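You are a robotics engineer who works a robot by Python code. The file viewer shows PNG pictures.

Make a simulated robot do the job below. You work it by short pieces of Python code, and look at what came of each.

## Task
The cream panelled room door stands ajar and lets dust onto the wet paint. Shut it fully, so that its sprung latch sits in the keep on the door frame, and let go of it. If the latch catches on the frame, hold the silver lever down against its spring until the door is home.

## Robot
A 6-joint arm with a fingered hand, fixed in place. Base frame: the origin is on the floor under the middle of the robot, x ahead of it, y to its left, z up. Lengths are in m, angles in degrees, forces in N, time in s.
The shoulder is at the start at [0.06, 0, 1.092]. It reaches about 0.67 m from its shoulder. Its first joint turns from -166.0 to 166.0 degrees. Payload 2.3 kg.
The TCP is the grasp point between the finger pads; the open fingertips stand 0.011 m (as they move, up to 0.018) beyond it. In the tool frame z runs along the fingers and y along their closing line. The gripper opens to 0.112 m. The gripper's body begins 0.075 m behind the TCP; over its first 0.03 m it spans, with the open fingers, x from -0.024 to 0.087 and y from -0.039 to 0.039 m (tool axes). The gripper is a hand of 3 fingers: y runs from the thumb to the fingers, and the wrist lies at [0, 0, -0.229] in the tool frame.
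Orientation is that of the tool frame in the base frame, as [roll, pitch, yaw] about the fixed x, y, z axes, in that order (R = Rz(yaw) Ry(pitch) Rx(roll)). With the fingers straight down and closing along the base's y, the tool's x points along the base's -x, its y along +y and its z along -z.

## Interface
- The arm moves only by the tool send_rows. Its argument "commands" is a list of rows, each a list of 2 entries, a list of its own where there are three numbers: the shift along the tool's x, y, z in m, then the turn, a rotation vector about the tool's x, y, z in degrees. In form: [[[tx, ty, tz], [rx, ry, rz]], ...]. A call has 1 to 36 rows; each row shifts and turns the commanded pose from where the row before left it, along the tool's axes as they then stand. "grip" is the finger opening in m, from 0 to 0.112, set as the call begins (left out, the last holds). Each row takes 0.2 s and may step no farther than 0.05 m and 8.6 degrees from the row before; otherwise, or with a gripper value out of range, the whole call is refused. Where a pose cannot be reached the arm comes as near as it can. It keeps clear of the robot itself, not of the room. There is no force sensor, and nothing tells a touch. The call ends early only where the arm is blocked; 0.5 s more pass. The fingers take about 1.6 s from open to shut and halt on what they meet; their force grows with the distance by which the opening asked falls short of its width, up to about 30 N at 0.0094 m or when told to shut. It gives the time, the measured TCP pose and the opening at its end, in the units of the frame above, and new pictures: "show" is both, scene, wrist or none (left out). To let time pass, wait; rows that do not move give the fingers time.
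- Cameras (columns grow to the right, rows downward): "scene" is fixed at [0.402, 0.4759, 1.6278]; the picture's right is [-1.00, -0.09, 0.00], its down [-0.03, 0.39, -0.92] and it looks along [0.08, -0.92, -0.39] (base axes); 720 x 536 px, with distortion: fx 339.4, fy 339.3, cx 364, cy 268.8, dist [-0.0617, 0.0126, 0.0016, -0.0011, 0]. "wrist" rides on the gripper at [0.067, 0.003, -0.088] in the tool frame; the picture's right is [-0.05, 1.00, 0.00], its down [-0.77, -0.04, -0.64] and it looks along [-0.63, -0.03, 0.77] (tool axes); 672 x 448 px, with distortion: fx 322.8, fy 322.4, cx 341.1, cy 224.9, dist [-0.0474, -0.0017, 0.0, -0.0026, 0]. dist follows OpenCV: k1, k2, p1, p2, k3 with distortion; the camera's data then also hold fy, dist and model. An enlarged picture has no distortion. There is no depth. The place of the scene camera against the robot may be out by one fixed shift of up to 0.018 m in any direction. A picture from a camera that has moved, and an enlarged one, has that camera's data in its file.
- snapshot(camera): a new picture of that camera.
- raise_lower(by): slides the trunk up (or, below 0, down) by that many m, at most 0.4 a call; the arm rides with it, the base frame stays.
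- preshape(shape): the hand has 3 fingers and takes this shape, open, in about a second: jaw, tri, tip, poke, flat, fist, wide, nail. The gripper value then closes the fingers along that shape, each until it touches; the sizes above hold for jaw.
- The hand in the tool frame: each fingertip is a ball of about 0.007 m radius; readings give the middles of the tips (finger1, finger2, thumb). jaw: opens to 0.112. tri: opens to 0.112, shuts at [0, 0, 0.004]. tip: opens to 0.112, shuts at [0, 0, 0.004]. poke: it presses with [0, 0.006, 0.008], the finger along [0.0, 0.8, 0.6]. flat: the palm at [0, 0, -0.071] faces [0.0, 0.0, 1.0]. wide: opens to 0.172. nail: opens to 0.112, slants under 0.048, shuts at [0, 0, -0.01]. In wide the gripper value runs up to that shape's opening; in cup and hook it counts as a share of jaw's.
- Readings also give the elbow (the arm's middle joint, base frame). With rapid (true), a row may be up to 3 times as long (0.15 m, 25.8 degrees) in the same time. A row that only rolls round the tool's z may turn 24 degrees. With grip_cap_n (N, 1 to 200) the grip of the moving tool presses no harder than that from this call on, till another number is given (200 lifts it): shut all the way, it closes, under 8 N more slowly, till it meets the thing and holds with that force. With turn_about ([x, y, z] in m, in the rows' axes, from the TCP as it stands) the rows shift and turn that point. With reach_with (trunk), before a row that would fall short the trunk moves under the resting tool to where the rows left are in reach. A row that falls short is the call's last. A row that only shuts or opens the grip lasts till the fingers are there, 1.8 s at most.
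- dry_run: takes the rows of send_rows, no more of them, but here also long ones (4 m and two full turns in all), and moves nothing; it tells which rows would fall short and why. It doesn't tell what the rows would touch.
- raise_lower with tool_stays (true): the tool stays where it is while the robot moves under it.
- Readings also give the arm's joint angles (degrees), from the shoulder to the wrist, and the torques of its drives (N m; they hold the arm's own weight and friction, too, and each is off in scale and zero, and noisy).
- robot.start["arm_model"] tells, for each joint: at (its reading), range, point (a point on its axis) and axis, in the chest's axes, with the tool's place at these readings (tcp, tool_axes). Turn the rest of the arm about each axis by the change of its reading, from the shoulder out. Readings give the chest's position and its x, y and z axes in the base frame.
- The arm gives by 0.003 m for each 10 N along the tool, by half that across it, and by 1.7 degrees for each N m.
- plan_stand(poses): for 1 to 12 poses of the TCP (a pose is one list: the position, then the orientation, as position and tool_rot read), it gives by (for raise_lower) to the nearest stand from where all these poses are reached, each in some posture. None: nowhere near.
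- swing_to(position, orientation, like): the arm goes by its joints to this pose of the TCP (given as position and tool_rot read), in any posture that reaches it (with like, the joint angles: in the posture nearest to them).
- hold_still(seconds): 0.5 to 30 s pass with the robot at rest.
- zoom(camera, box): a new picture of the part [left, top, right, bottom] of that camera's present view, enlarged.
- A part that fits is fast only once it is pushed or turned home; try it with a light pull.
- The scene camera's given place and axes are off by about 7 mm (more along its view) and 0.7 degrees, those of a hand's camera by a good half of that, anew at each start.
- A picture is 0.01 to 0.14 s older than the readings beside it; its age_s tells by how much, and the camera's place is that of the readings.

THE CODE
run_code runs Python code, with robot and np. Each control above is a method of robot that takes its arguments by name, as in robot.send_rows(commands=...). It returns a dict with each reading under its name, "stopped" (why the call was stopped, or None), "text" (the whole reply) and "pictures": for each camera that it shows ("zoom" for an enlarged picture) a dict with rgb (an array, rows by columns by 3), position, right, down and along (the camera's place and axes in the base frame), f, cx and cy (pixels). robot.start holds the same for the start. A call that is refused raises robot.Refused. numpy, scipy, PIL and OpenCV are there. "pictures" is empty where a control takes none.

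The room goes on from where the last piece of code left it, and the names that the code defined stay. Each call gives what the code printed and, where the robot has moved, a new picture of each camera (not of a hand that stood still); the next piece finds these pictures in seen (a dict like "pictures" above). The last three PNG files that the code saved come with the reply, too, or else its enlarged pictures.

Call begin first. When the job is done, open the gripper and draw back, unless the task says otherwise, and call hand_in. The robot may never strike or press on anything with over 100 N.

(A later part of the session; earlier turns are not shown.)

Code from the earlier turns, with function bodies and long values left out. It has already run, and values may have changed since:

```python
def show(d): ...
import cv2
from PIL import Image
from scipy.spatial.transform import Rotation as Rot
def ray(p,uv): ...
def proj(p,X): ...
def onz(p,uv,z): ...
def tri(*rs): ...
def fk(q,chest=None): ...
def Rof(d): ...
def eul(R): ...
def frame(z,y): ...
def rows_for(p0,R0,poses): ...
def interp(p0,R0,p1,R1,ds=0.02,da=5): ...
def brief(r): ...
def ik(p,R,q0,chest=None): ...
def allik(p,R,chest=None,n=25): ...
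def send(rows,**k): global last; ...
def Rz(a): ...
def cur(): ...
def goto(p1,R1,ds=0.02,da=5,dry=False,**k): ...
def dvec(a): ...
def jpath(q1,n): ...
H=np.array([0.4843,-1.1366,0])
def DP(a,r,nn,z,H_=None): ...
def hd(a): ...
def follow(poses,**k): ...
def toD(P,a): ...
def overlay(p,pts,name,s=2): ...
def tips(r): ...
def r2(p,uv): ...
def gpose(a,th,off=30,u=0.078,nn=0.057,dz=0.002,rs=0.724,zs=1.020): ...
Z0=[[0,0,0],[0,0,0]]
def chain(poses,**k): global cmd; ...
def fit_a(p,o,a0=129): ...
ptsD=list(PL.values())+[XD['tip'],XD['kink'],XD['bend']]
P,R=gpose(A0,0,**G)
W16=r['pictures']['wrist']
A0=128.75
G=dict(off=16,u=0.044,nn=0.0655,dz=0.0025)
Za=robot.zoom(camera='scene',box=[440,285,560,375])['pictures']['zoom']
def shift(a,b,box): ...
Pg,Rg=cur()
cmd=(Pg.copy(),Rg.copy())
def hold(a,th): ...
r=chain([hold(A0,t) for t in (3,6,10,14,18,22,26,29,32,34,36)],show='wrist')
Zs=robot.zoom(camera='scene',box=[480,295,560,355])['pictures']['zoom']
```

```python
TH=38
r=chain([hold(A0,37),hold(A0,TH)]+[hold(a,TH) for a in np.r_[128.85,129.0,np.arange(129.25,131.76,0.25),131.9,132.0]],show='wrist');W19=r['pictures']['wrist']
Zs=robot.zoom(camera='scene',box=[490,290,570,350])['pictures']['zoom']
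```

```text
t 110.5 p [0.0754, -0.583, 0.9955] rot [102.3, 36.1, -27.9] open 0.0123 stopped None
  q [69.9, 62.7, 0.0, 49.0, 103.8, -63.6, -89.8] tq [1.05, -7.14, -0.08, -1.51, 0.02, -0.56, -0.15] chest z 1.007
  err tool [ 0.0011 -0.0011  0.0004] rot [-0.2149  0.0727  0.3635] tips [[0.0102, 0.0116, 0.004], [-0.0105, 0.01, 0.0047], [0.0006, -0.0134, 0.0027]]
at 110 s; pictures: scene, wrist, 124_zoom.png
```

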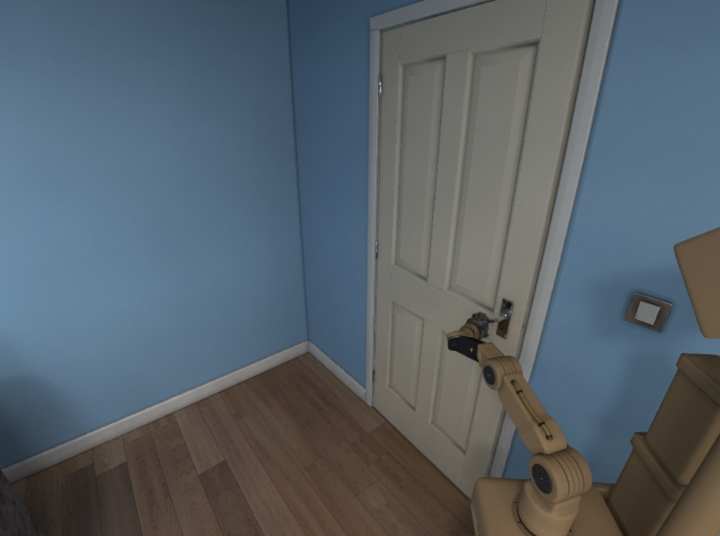

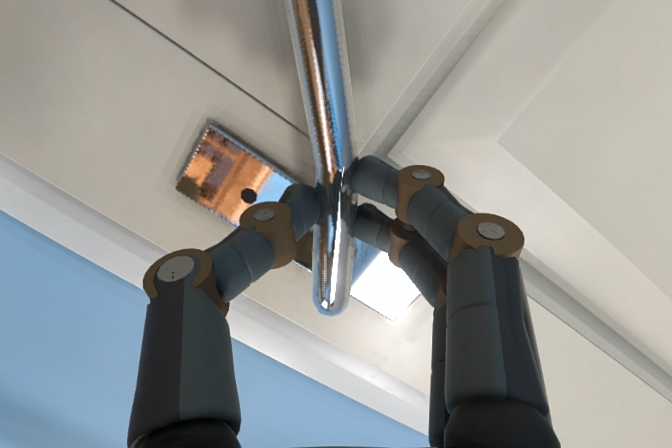

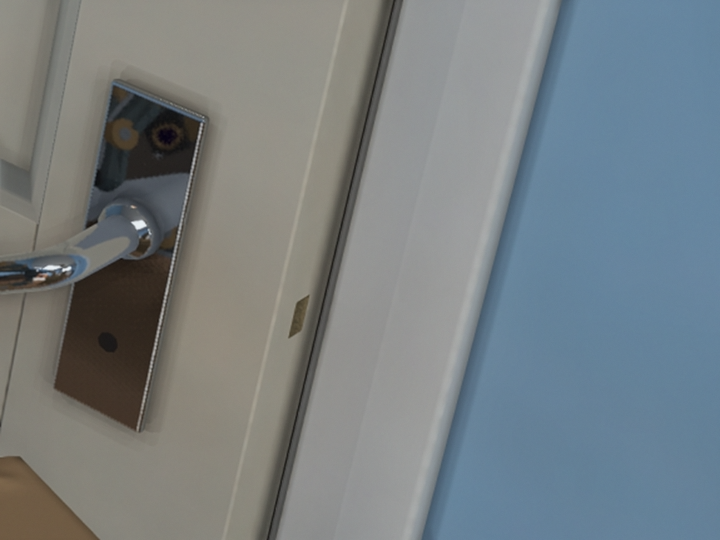

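```python
r=chain([hold(a,TH) for a in np.arange(132.2,134.01,0.2)])
a=134.0
Za=robot.zoom(camera='scene',box=[490,290,570,350])['pictures']['zoom']
while a<135.3 and r['joint torques'][0]<2.6 and r['opening']>0.009 and not r['stopped']:
    a+=0.15;print('a',round(a,2));r=chain([hold(a,TH)])
Zs=robot.zoom(camera='scene',box=[490,290,570,350])['pictures']['zoom']
```

```text
t 112.8 p [0.0567, -0.5981, 0.9959] rot [102.3, 36.1, -26.3] open 0.0122 stopped None
  q [73.5, 64.1, 0.0, 46.1, 100.9, -57.6, -93.0] tq [0.73, -6.65, -0.04, -1.08, 0.12, -0.35, -0.1] chest z 1.0071
  err tool [ 0.0013 -0.0004  0.0006] rot [ 0.0218 -0.2422  0.4328] tips [[0.0102, 0.0116, 0.004], [-0.0105, 0.01, 0.0047], [0.0004, -0.0112, 0.0019]]
a 134.15
t 113.3 p [0.0546, -0.5991, 0.996] rot [102.1, 35.8, -25.7] open 0.0122 stopped None
  q [73.9, 63.8, 0.0, 46.9, 99.7, -56.4, -92.4] tq [0.61, -6.4, -0.06, -1.16, 0.17, -0.21, -0.13] chest z 1.0071
  err tool [ 0.0007 -0.0007  0.0008] rot [-0.4444  0.1755  0.6481] tips [[0.0102, 0.0116, 0.004], [-0.0105, 0.01, 0.0047], [0.0004, -0.0112, 0.0019]]
a 134.3
t 113.8 p [0.0527, -0.6002, 0.9945] rot [102.1, 35.8, -25.7] open 0.0122 stopped None
  q [74.2, 64.2, 0.0, 46.0, 99.9, -56.1, -93.1] tq [0.53, -5.8, -0.13, -1.17, 0.24, -0.24, -0.12] chest z 1.0071
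  err tool [ 0.0013 -0.0021  0.0013] rot [-0.356   0.0571  0.6739] tips [[0.0102, 0.0116, 0.004], [-0.0105, 0.01, 0.0047], [0.0004, -0.0112, 0.0019]]
a 134.45
t 114.3 p [0.0515, -0.6022, 0.996] rot [102.2, 35.8, -25.6] open 0.0122 stopped None
  q [74.5, 64.5, 0.0, 45.1, 100.1, -55.7, -93.9] tq [0.65, -6.56, -0.09, -1.55, 0.0, -0.37, -0.13] chest z 1.0071
  err tool [ 0.0008 -0.0004  0.0017] rot [-0.2265  0.0182  0.6825] tips [[0.0102, 0.0116, 0.004], [-0.0105, 0.01, 0.0047], [0.0004, -0.0112, 0.0019]]
a 134.6
t 114.5 p [0.0513, -0.6023, 0.9959] rot [102.2, 35.8, -25.6] open 0.0122 stopped None
  q [74.5, 64.7, 0.0, 45.0, 100.1, -55.6, -94.0] tq [1.2, -5.87, -0.01, -1.23, 0.11, -0.18, -0.15] chest z 1.0071
  err tool [ 0.0014 -0.0005  0.0002] rot [-0.138  -0.1001  0.7085] tips [[0.0102, 0.0116, 0.004], [-0.0105, 0.01, 0.0047], [0.0004, -0.0112, 0.0019]]
a 134.75
t 115.1 p [0.0504, -0.603, 0.9968] rot [102.2, 36.2, -25.1] open 0.0123 stopped None
  q [74.9, 64.2, 0.0, 45.9, 99.0, -54.5, -94.0] tq [2.06, -7.07, -0.17, -1.54, -0.15, -0.53, -0.12] chest z 1.0061
  err tool [ 0.0011  0.0003 -0.0006] rot [-0.3445  0.0903  0.2573] tips [[0.0102, 0.0116, 0.004], [-0.0105, 0.01, 0.0047], [0.0004, -0.0112, 0.0019]]
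a 134.9
t 115.5 p [0.0503, -0.6032, 0.997] rot [102.2, 36.2, -25.1] open 0.0123 stopped None
  q [75.0, 64.6, 0.0, 45.2, 99.3, -54.4, -94.5] tq [3.76, -7.49, -0.11, -1.98, -0.3, -0.73, -0.16] chest z 1.0075
  err tool [ 0.0016  0.0006 -0.0021] rot [-0.2557 -0.0277  0.2831] tips [[0.0102, 0.0116, 0.004], [-0.0105, 0.01, 0.0047], [0.0004, -0.0112, 0.0019]]
at 116 s; pictures: scene, wrist, 127_zoom.png, 134_zoom.png
```

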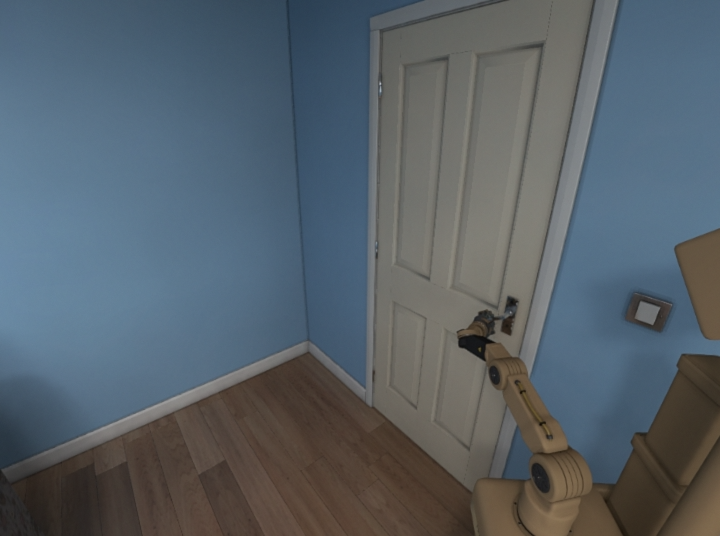

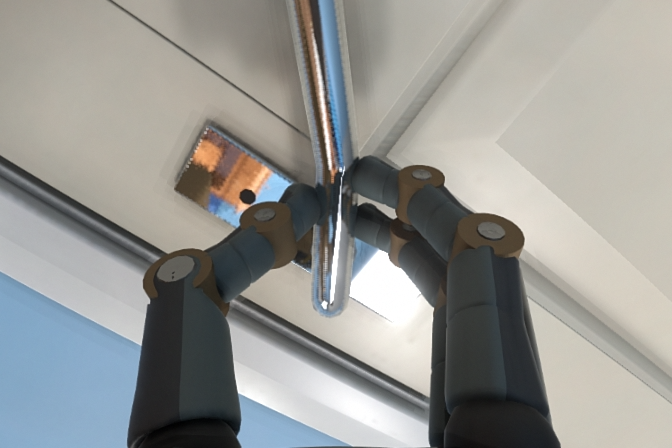

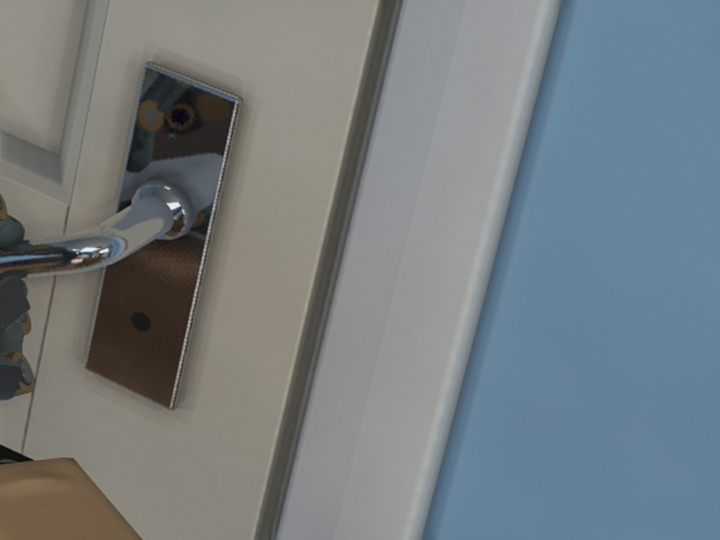

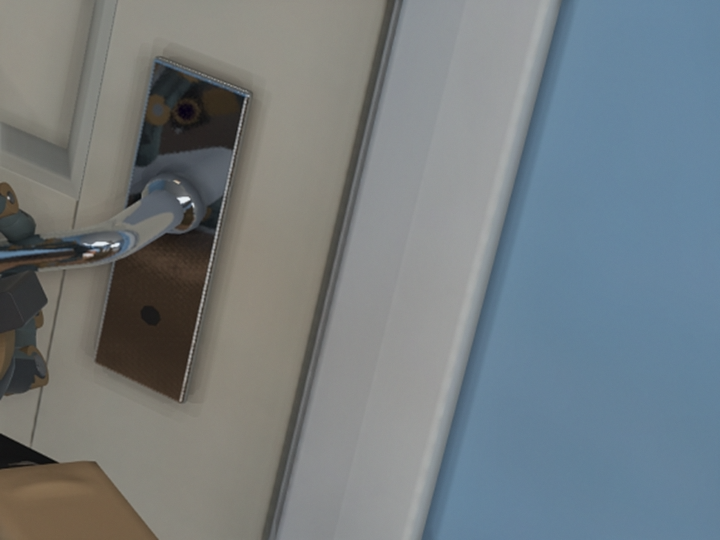

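```python
a+=0.15
r=chain([hold(a,TH)])
Zt=robot.zoom(camera='scene',box=[490,290,570,350])['pictures']['zoom']
print('door shift px',shift(Zs,Zt,(120,290,215,415)),'earlier',shift(Za,Zs,(120,290,215,415)))
```

```text
t 116.1 p [0.0498, -0.6037, 0.9971] rot [102.0, 35.8, -24.9] open 0.0123 stopped None
  q [75.2, 64.6, 0.0, 45.1, 99.0, -53.9, -94.2] tq [4.39, -7.88, -0.15, -2.32, -0.54, -0.8, -0.2] chest z 1.0075
  err tool [ 0.002   0.0008 -0.0031] rot [-0.4854  0.096   0.6654] tips [[0.0102, 0.0116, 0.004], [-0.01, 0.0086, 0.0037], [-0.0002, -0.0127, 0.002]]
door shift px [ 0.0016 -0.0034] earlier [ 5.65   -8.8373]
at 116 s; pictures: scene, wrist, 137_zoom.png
```

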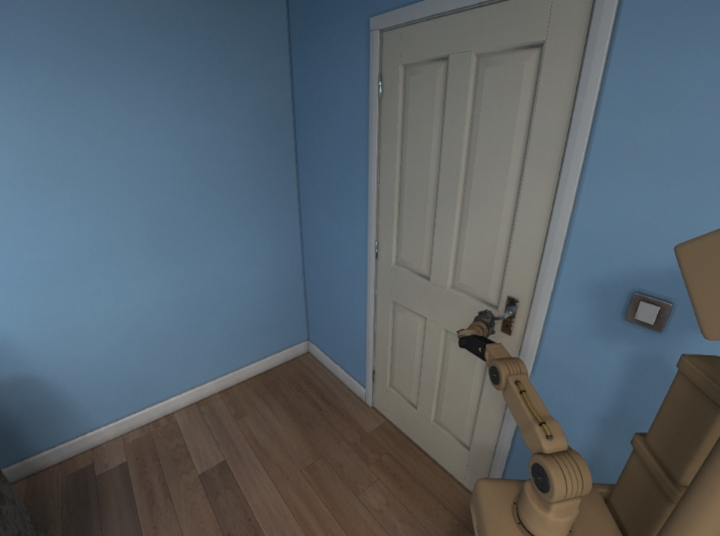

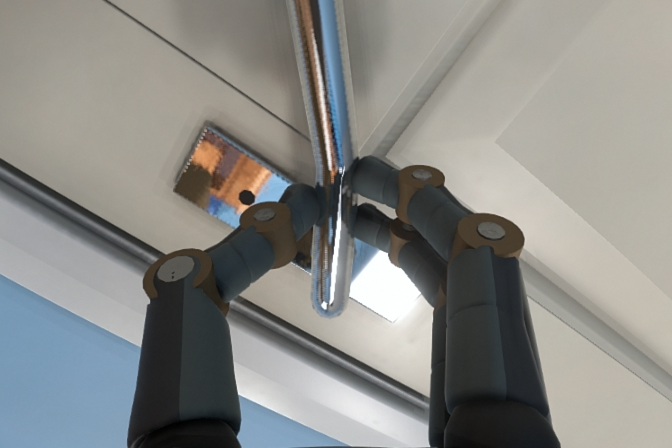

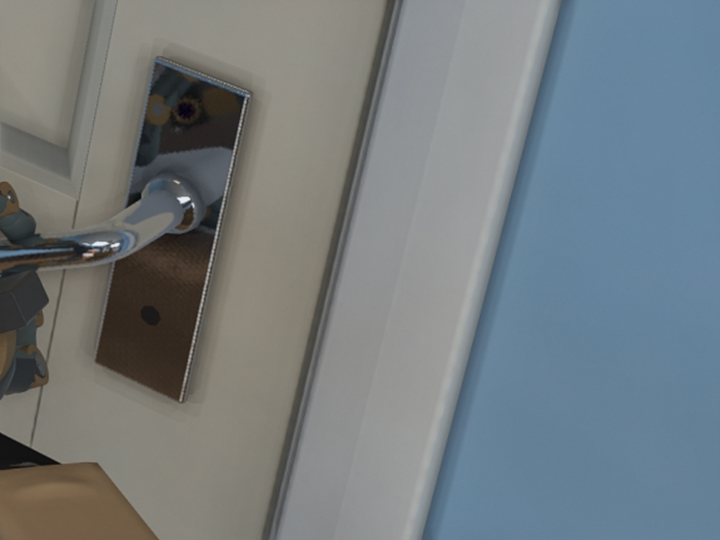

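```python
a=134.9
r=chain([hold(a,t) for t in (37,35,32,29,26,23,20,17,14,11,8,5,3,1.5)],show='wrist')
Zu=robot.zoom(camera='scene',box=[490,290,570,350])['pictures']['zoom']
print('door shift px',shift(Zt,Zu,(120,290,215,415)))
```

```text
t 119.1 p [0.0552, -0.6081, 1.0221] rot [90.5, 1.6, -28.7] open 0.0122 stopped None
  q [75.6, 62.5, 0.0, 52.5, 81.3, -56.4, -42.6] tq [3.64, -7.72, -0.04, -2.56, 0.2, -0.87, 0.01] chest z 1.0057
  err tool [ 0.0026 -0.0022 -0.0018] rot [-0.2246  0.3436  0.0379] tips [[0.01, 0.0102, 0.0041], [-0.01, 0.0107, 0.0038], [0.0002, -0.0123, 0.0024]]
door shift px [ 0.0067 -0.0315]
at 119 s; pictures: scene, wrist, 140_zoom.png
```

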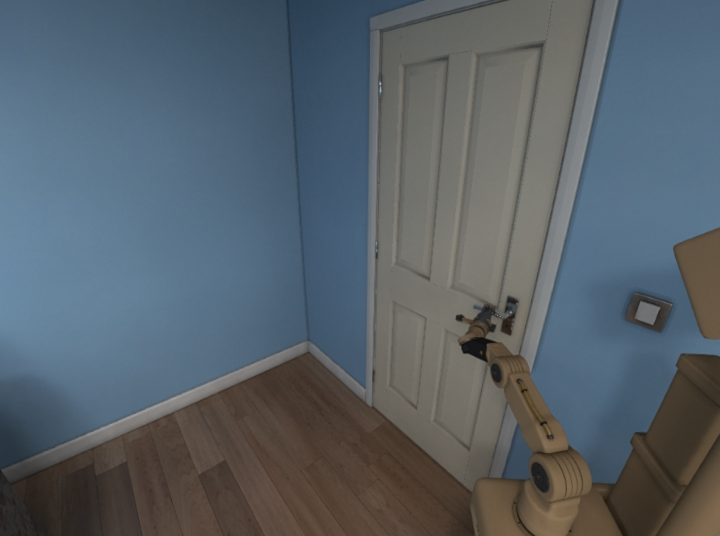

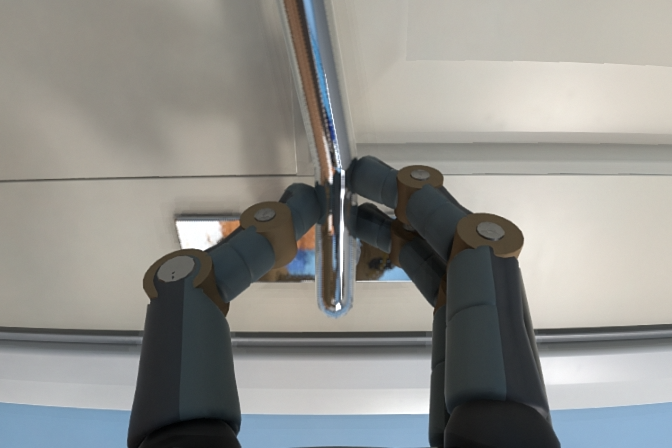

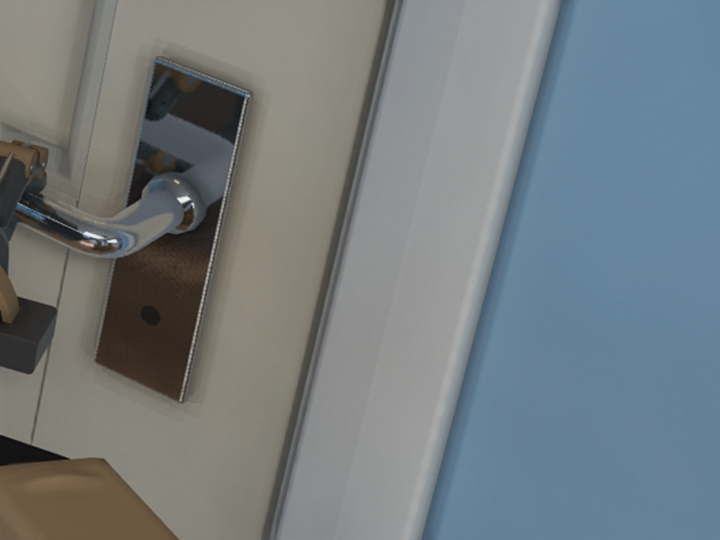

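```python
r=chain([hold(134.75,1),hold(134.6,1),hold(134.5,1)]);a=134.5
while a>133.75 and r['joint torques'][0]>-2.2 and r['opening']>0.009 and not r['stopped']:
    a-=0.13;print('a',round(a,2));r=chain([hold(a,1)])
Zv=robot.zoom(camera='scene',box=[490,290,570,350])['pictures']['zoom']
print('door shift px',shift(Zt,Zv,(120,290,215,415)))
```

```text
t 119.9 p [0.0557, -0.6077, 1.0223] rot [90.3, 0.8, -29.1] open 0.0122 stopped None
  q [75.1, 62.5, 0.0, 52.5, 82.1, -57.4, -41.9] tq [0.74, -7.63, -0.09, -1.7, 0.0, -0.41, 0.03] chest z 1.0068
  err tool [ 0.0011 -0.0024  0.002 ] rot [-0.2825  0.3494  0.3584] tips [[0.01, 0.0102, 0.0041], [-0.01, 0.0107, 0.0038], [0.0002, -0.0123, 0.0024]]
a 134.37
t 120.4 p [0.0564, -0.6055, 1.0224] rot [90.5, 0.8, -29.6] open 0.0121 stopped None
  q [74.8, 62.5, 0.0, 52.4, 82.9, -58.1, -42.1] tq [0.83, -7.03, -0.18, -2.13, 0.11, -0.37, -0.03] chest z 1.0068
  err tool [ 0.     -0.0023  0.0012] rot [-0.0761 -0.0199  0.3612] tips [[0.01, 0.0102, 0.0041], [-0.01, 0.0107, 0.0038], [0.0002, -0.0123, 0.0024]]
a 134.24
t 120.8 p [0.0565, -0.6054, 1.0223] rot [90.5, 0.8, -29.6] open 0.0118 stopped None
  q [74.7, 62.4, 0.0, 52.7, 82.9, -58.4, -41.9] tq [-0.42, -7.44, -0.01, -1.4, 0.11, -0.33, 0.04] chest z 1.0068
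  err tool [-0.0005 -0.0024  0.0025] rot [-0.0783  0.1101  0.36  ] tips [[0.01, 0.0102, 0.0041], [-0.01, 0.0107, 0.0038], [0.0002, -0.0123, 0.0024]]
a 134.11
t 121.1 p [0.0567, -0.6052, 1.0223] rot [90.4, 0.7, -29.6] open 0.0117 stopped None
  q [74.6, 62.4, 0.0, 52.6, 83.1, -58.5, -41.9] tq [-1.69, -6.57, -0.12, -1.73, 0.06, -0.12, -0.04] chest z 1.0068
  err tool [-0.001  -0.0024  0.0037] rot [-0.1804  0.2406  0.459 ] tips [[0.01, 0.0102, 0.0041], [-0.01, 0.0107, 0.0038], [0.0002, -0.0123, 0.0024]]
a 133.98
t 121.7 p [0.0573, -0.6037, 1.0235] rot [90.4, 0.7, -29.7] open 0.0117 stopped None
  q [74.4, 62.2, 0.0, 53.1, 83.1, -58.8, -41.6] tq [-2.27, -7.22, -0.06, -1.12, 0.03, -0.07, 0.01] chest z 1.0062
  err tool [-0.0018 -0.0012  0.0035] rot [-0.1809  0.2706  0.4587] tips [[0.01, 0.0102, 0.0041], [-0.0096, 0.0114, 0.0046], [0.0002, -0.0123, 0.0024]]
door shift px [-2.2987  1.52  ]
at 122 s; pictures: scene, wrist, 147_zoom.png
```

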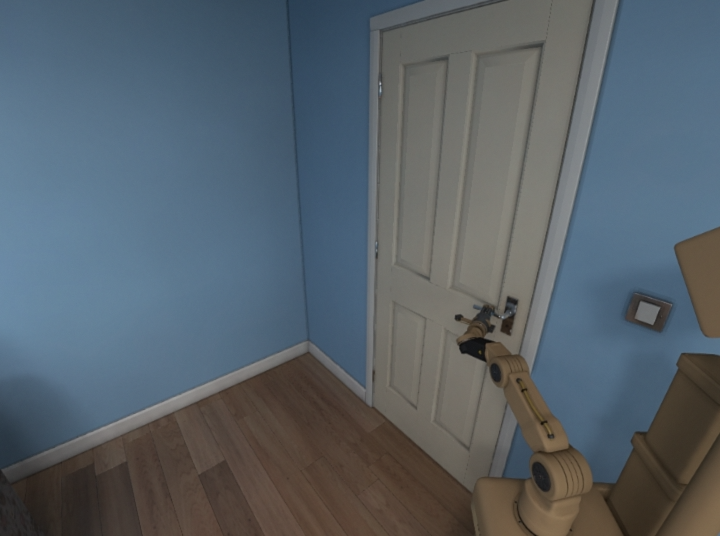

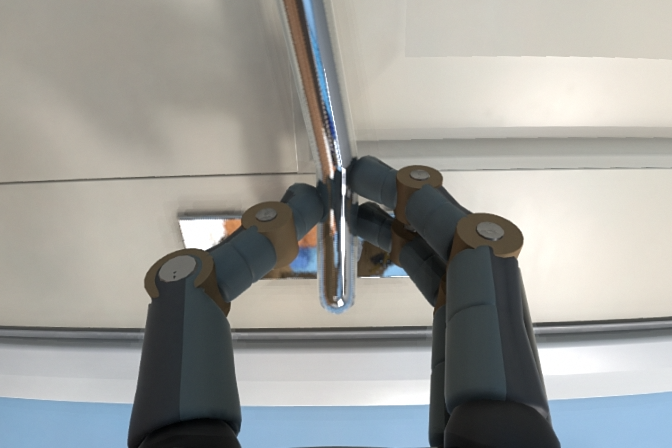

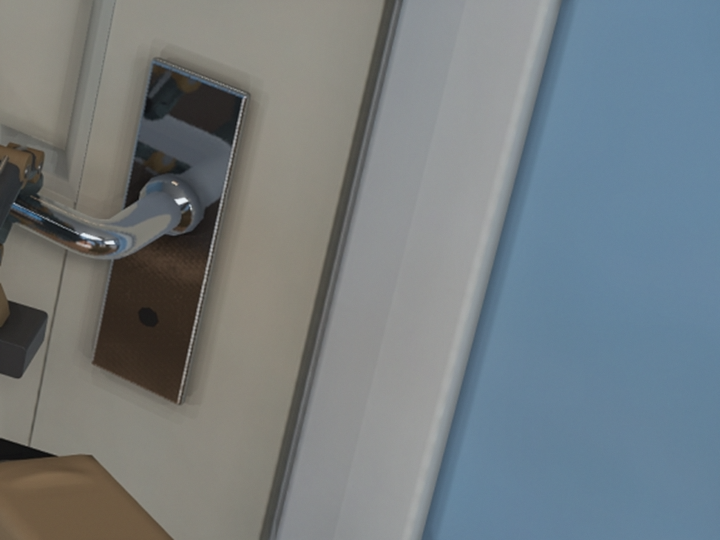

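```python
r=chain([hold(a,0.5) for a in (134.15,134.3,134.45,134.6,134.7)])
r=send([Z0],grip=0.06)
P0,R0=cmd
r=chain([(P0-R0[:,2]*s,R0) for s in np.arange(0.008,0.0801,0.008)])
r=goto(DP(134.55,0.76,0.17,1.0),hd(134.55+90+30),ds=0.012,da=3,grip=0.112,show='wrist');W20=r['pictures']['wrist']
Zw=robot.zoom(camera='scene',box=[490,290,570,350])['pictures']['zoom']
print('door shift px',shift(Zt,Zw,(120,290,215,415)))
c=proj(W20,DP(134.55,0.79,-0.02,1.0))[0];print(c)
Zx=robot.zoom(camera='wrist',box=[int(c[0]-60),int(c[1]-40),int(c[0]+60),int(c[1]+40)])['pictures']['zoom']
```

```text
t 123.2 p [0.0566, -0.6065, 1.0236] rot [90.4, 0.3, -29.2] open 0.0116 stopped None
  q [75.2, 62.8, 0.0, 51.7, 82.5, -57.0, -42.2] tq [2.53, -8.14, -0.01, -3.09, -0.3, -0.64, -0.11] chest z 1.007
  err tool [ 0.0022 -0.0015 -0.0017] rot [-0.0387  0.0517  0.3801] tips [[0.0099, 0.0098, 0.0031], [-0.0097, 0.0099, 0.0048], [0.0002, -0.0123, 0.0024]]
t 124.8 p [0.0527, -0.6083, 1.0234] rot [90.5, 0.4, -29.3] open 0.0591 stopped None
  q [75.4, 62.9, 0.0, 51.3, 82.5, -56.9, -42.6] tq [-0.13, -8.73, -0.04, -2.67, -0.4, -0.4, 0.01] chest z 1.0075
t 127.2 p [0.0928, -0.5379, 1.0239] rot [90.4, 0.4, -29.3] open 0.0596 stopped None
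  q [66.6, 47.1, 0.0, 83.6, 84.3, -73.4, -22.9] tq [-0.16, -6.98, -0.05, -2.55, -0.32, -0.52, -0.03] chest z 1.0075
  err tool [ 0.0002 -0.0018  0.0008] rot [-0.0378 -0.049   0.2809] tips [[0.0098, 0.0362, 0.0047], [-0.0105, 0.037, 0.0045], [-0.0001, -0.037, 0.0037]]
t 129.0 p [0.0705, -0.4777, 1.0003] rot [90.1, -0.1, -15.5] open 0.1123 stopped None
  q [74.1, 33.8, 0.0, 121.8, 57.4, -82.1, 10.3] tq [-0.56, -5.41, 0.0, -2.14, -0.08, -0.48, -0.02] chest z 1.0075
door shift px [-0.0089  0.0072]
[346.2434 219.2116]
at 129 s; pictures: scene, wrist, 154_zoom.png, 155_zoom.png
```

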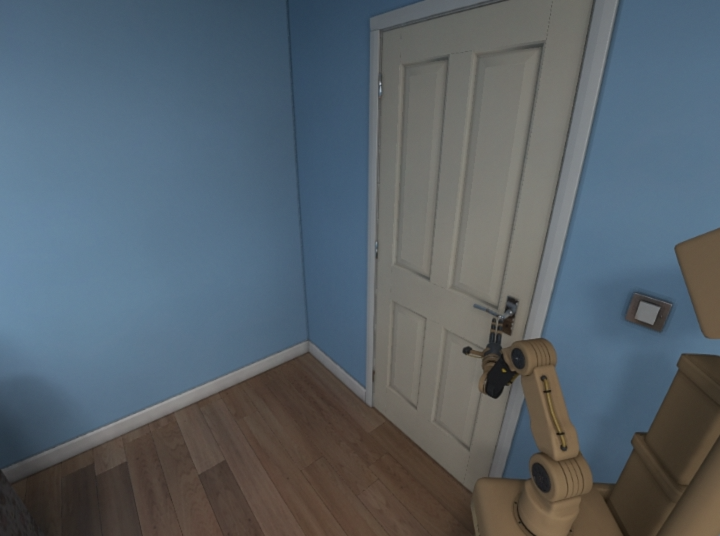

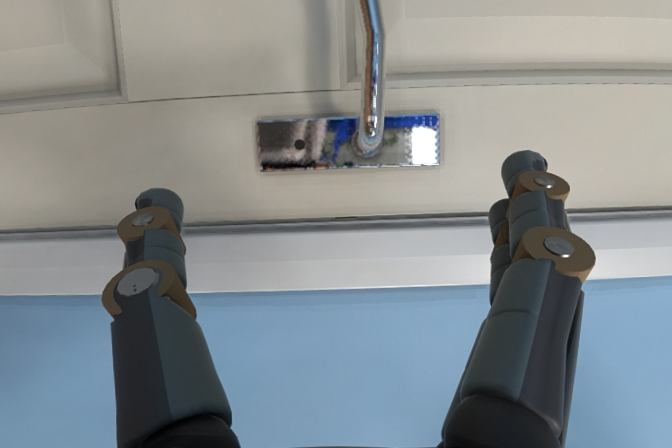

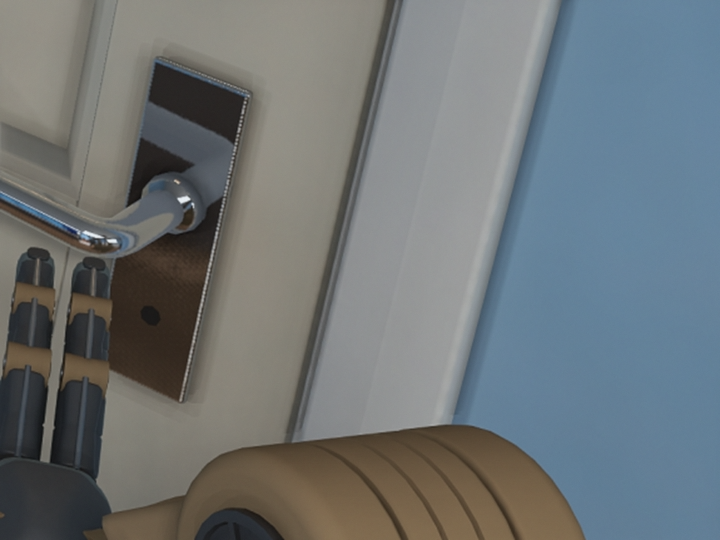

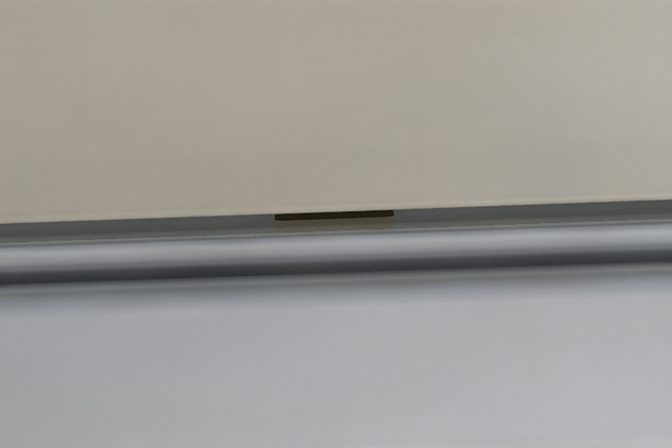

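```python
r=goto([0.26,-0.40,1.04],hd(275),ds=0.015,da=4)
r=robot.hold_still(seconds=3);last=r
Zy=robot.zoom(camera='scene',box=[490,290,570,350])['pictures']['zoom']
print('door shift px',shift(Zt,Zy,(120,290,215,415)),'hand off door',toD(np.array(last['position']),134.55))
```

```text
t 132.7 p [0.2621, -0.3982, 1.0386] rot [89.9, 0.1, 5.1] open 0.1123 stopped None
  q [43.2, 22.9, 0.0, 126.9, 68.8, -80.4, 1.7] tq [-0.1, -4.99, -0.04, -1.98, -0.22, -0.54, 0.01] chest z 1.0068
door shift px [ 0.0333 -0.0756] hand off door [0.6821 0.3597 1.0385]
at 136 s; pictures: scene, wrist, 160_zoom.png
```

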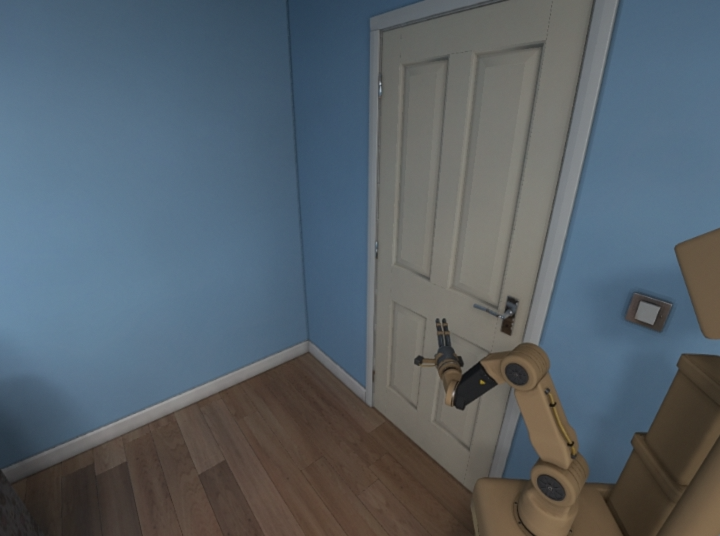

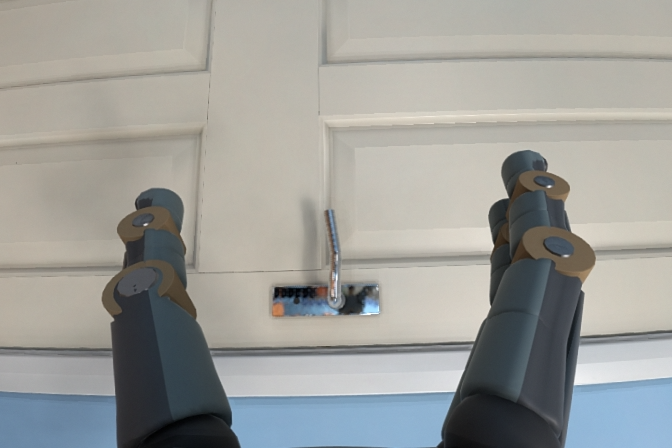

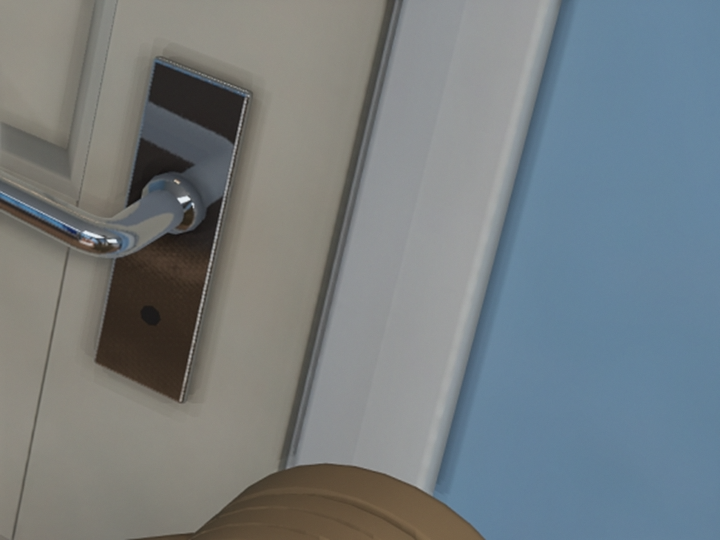

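Request:
hand_in()

```text
Handed in.
```

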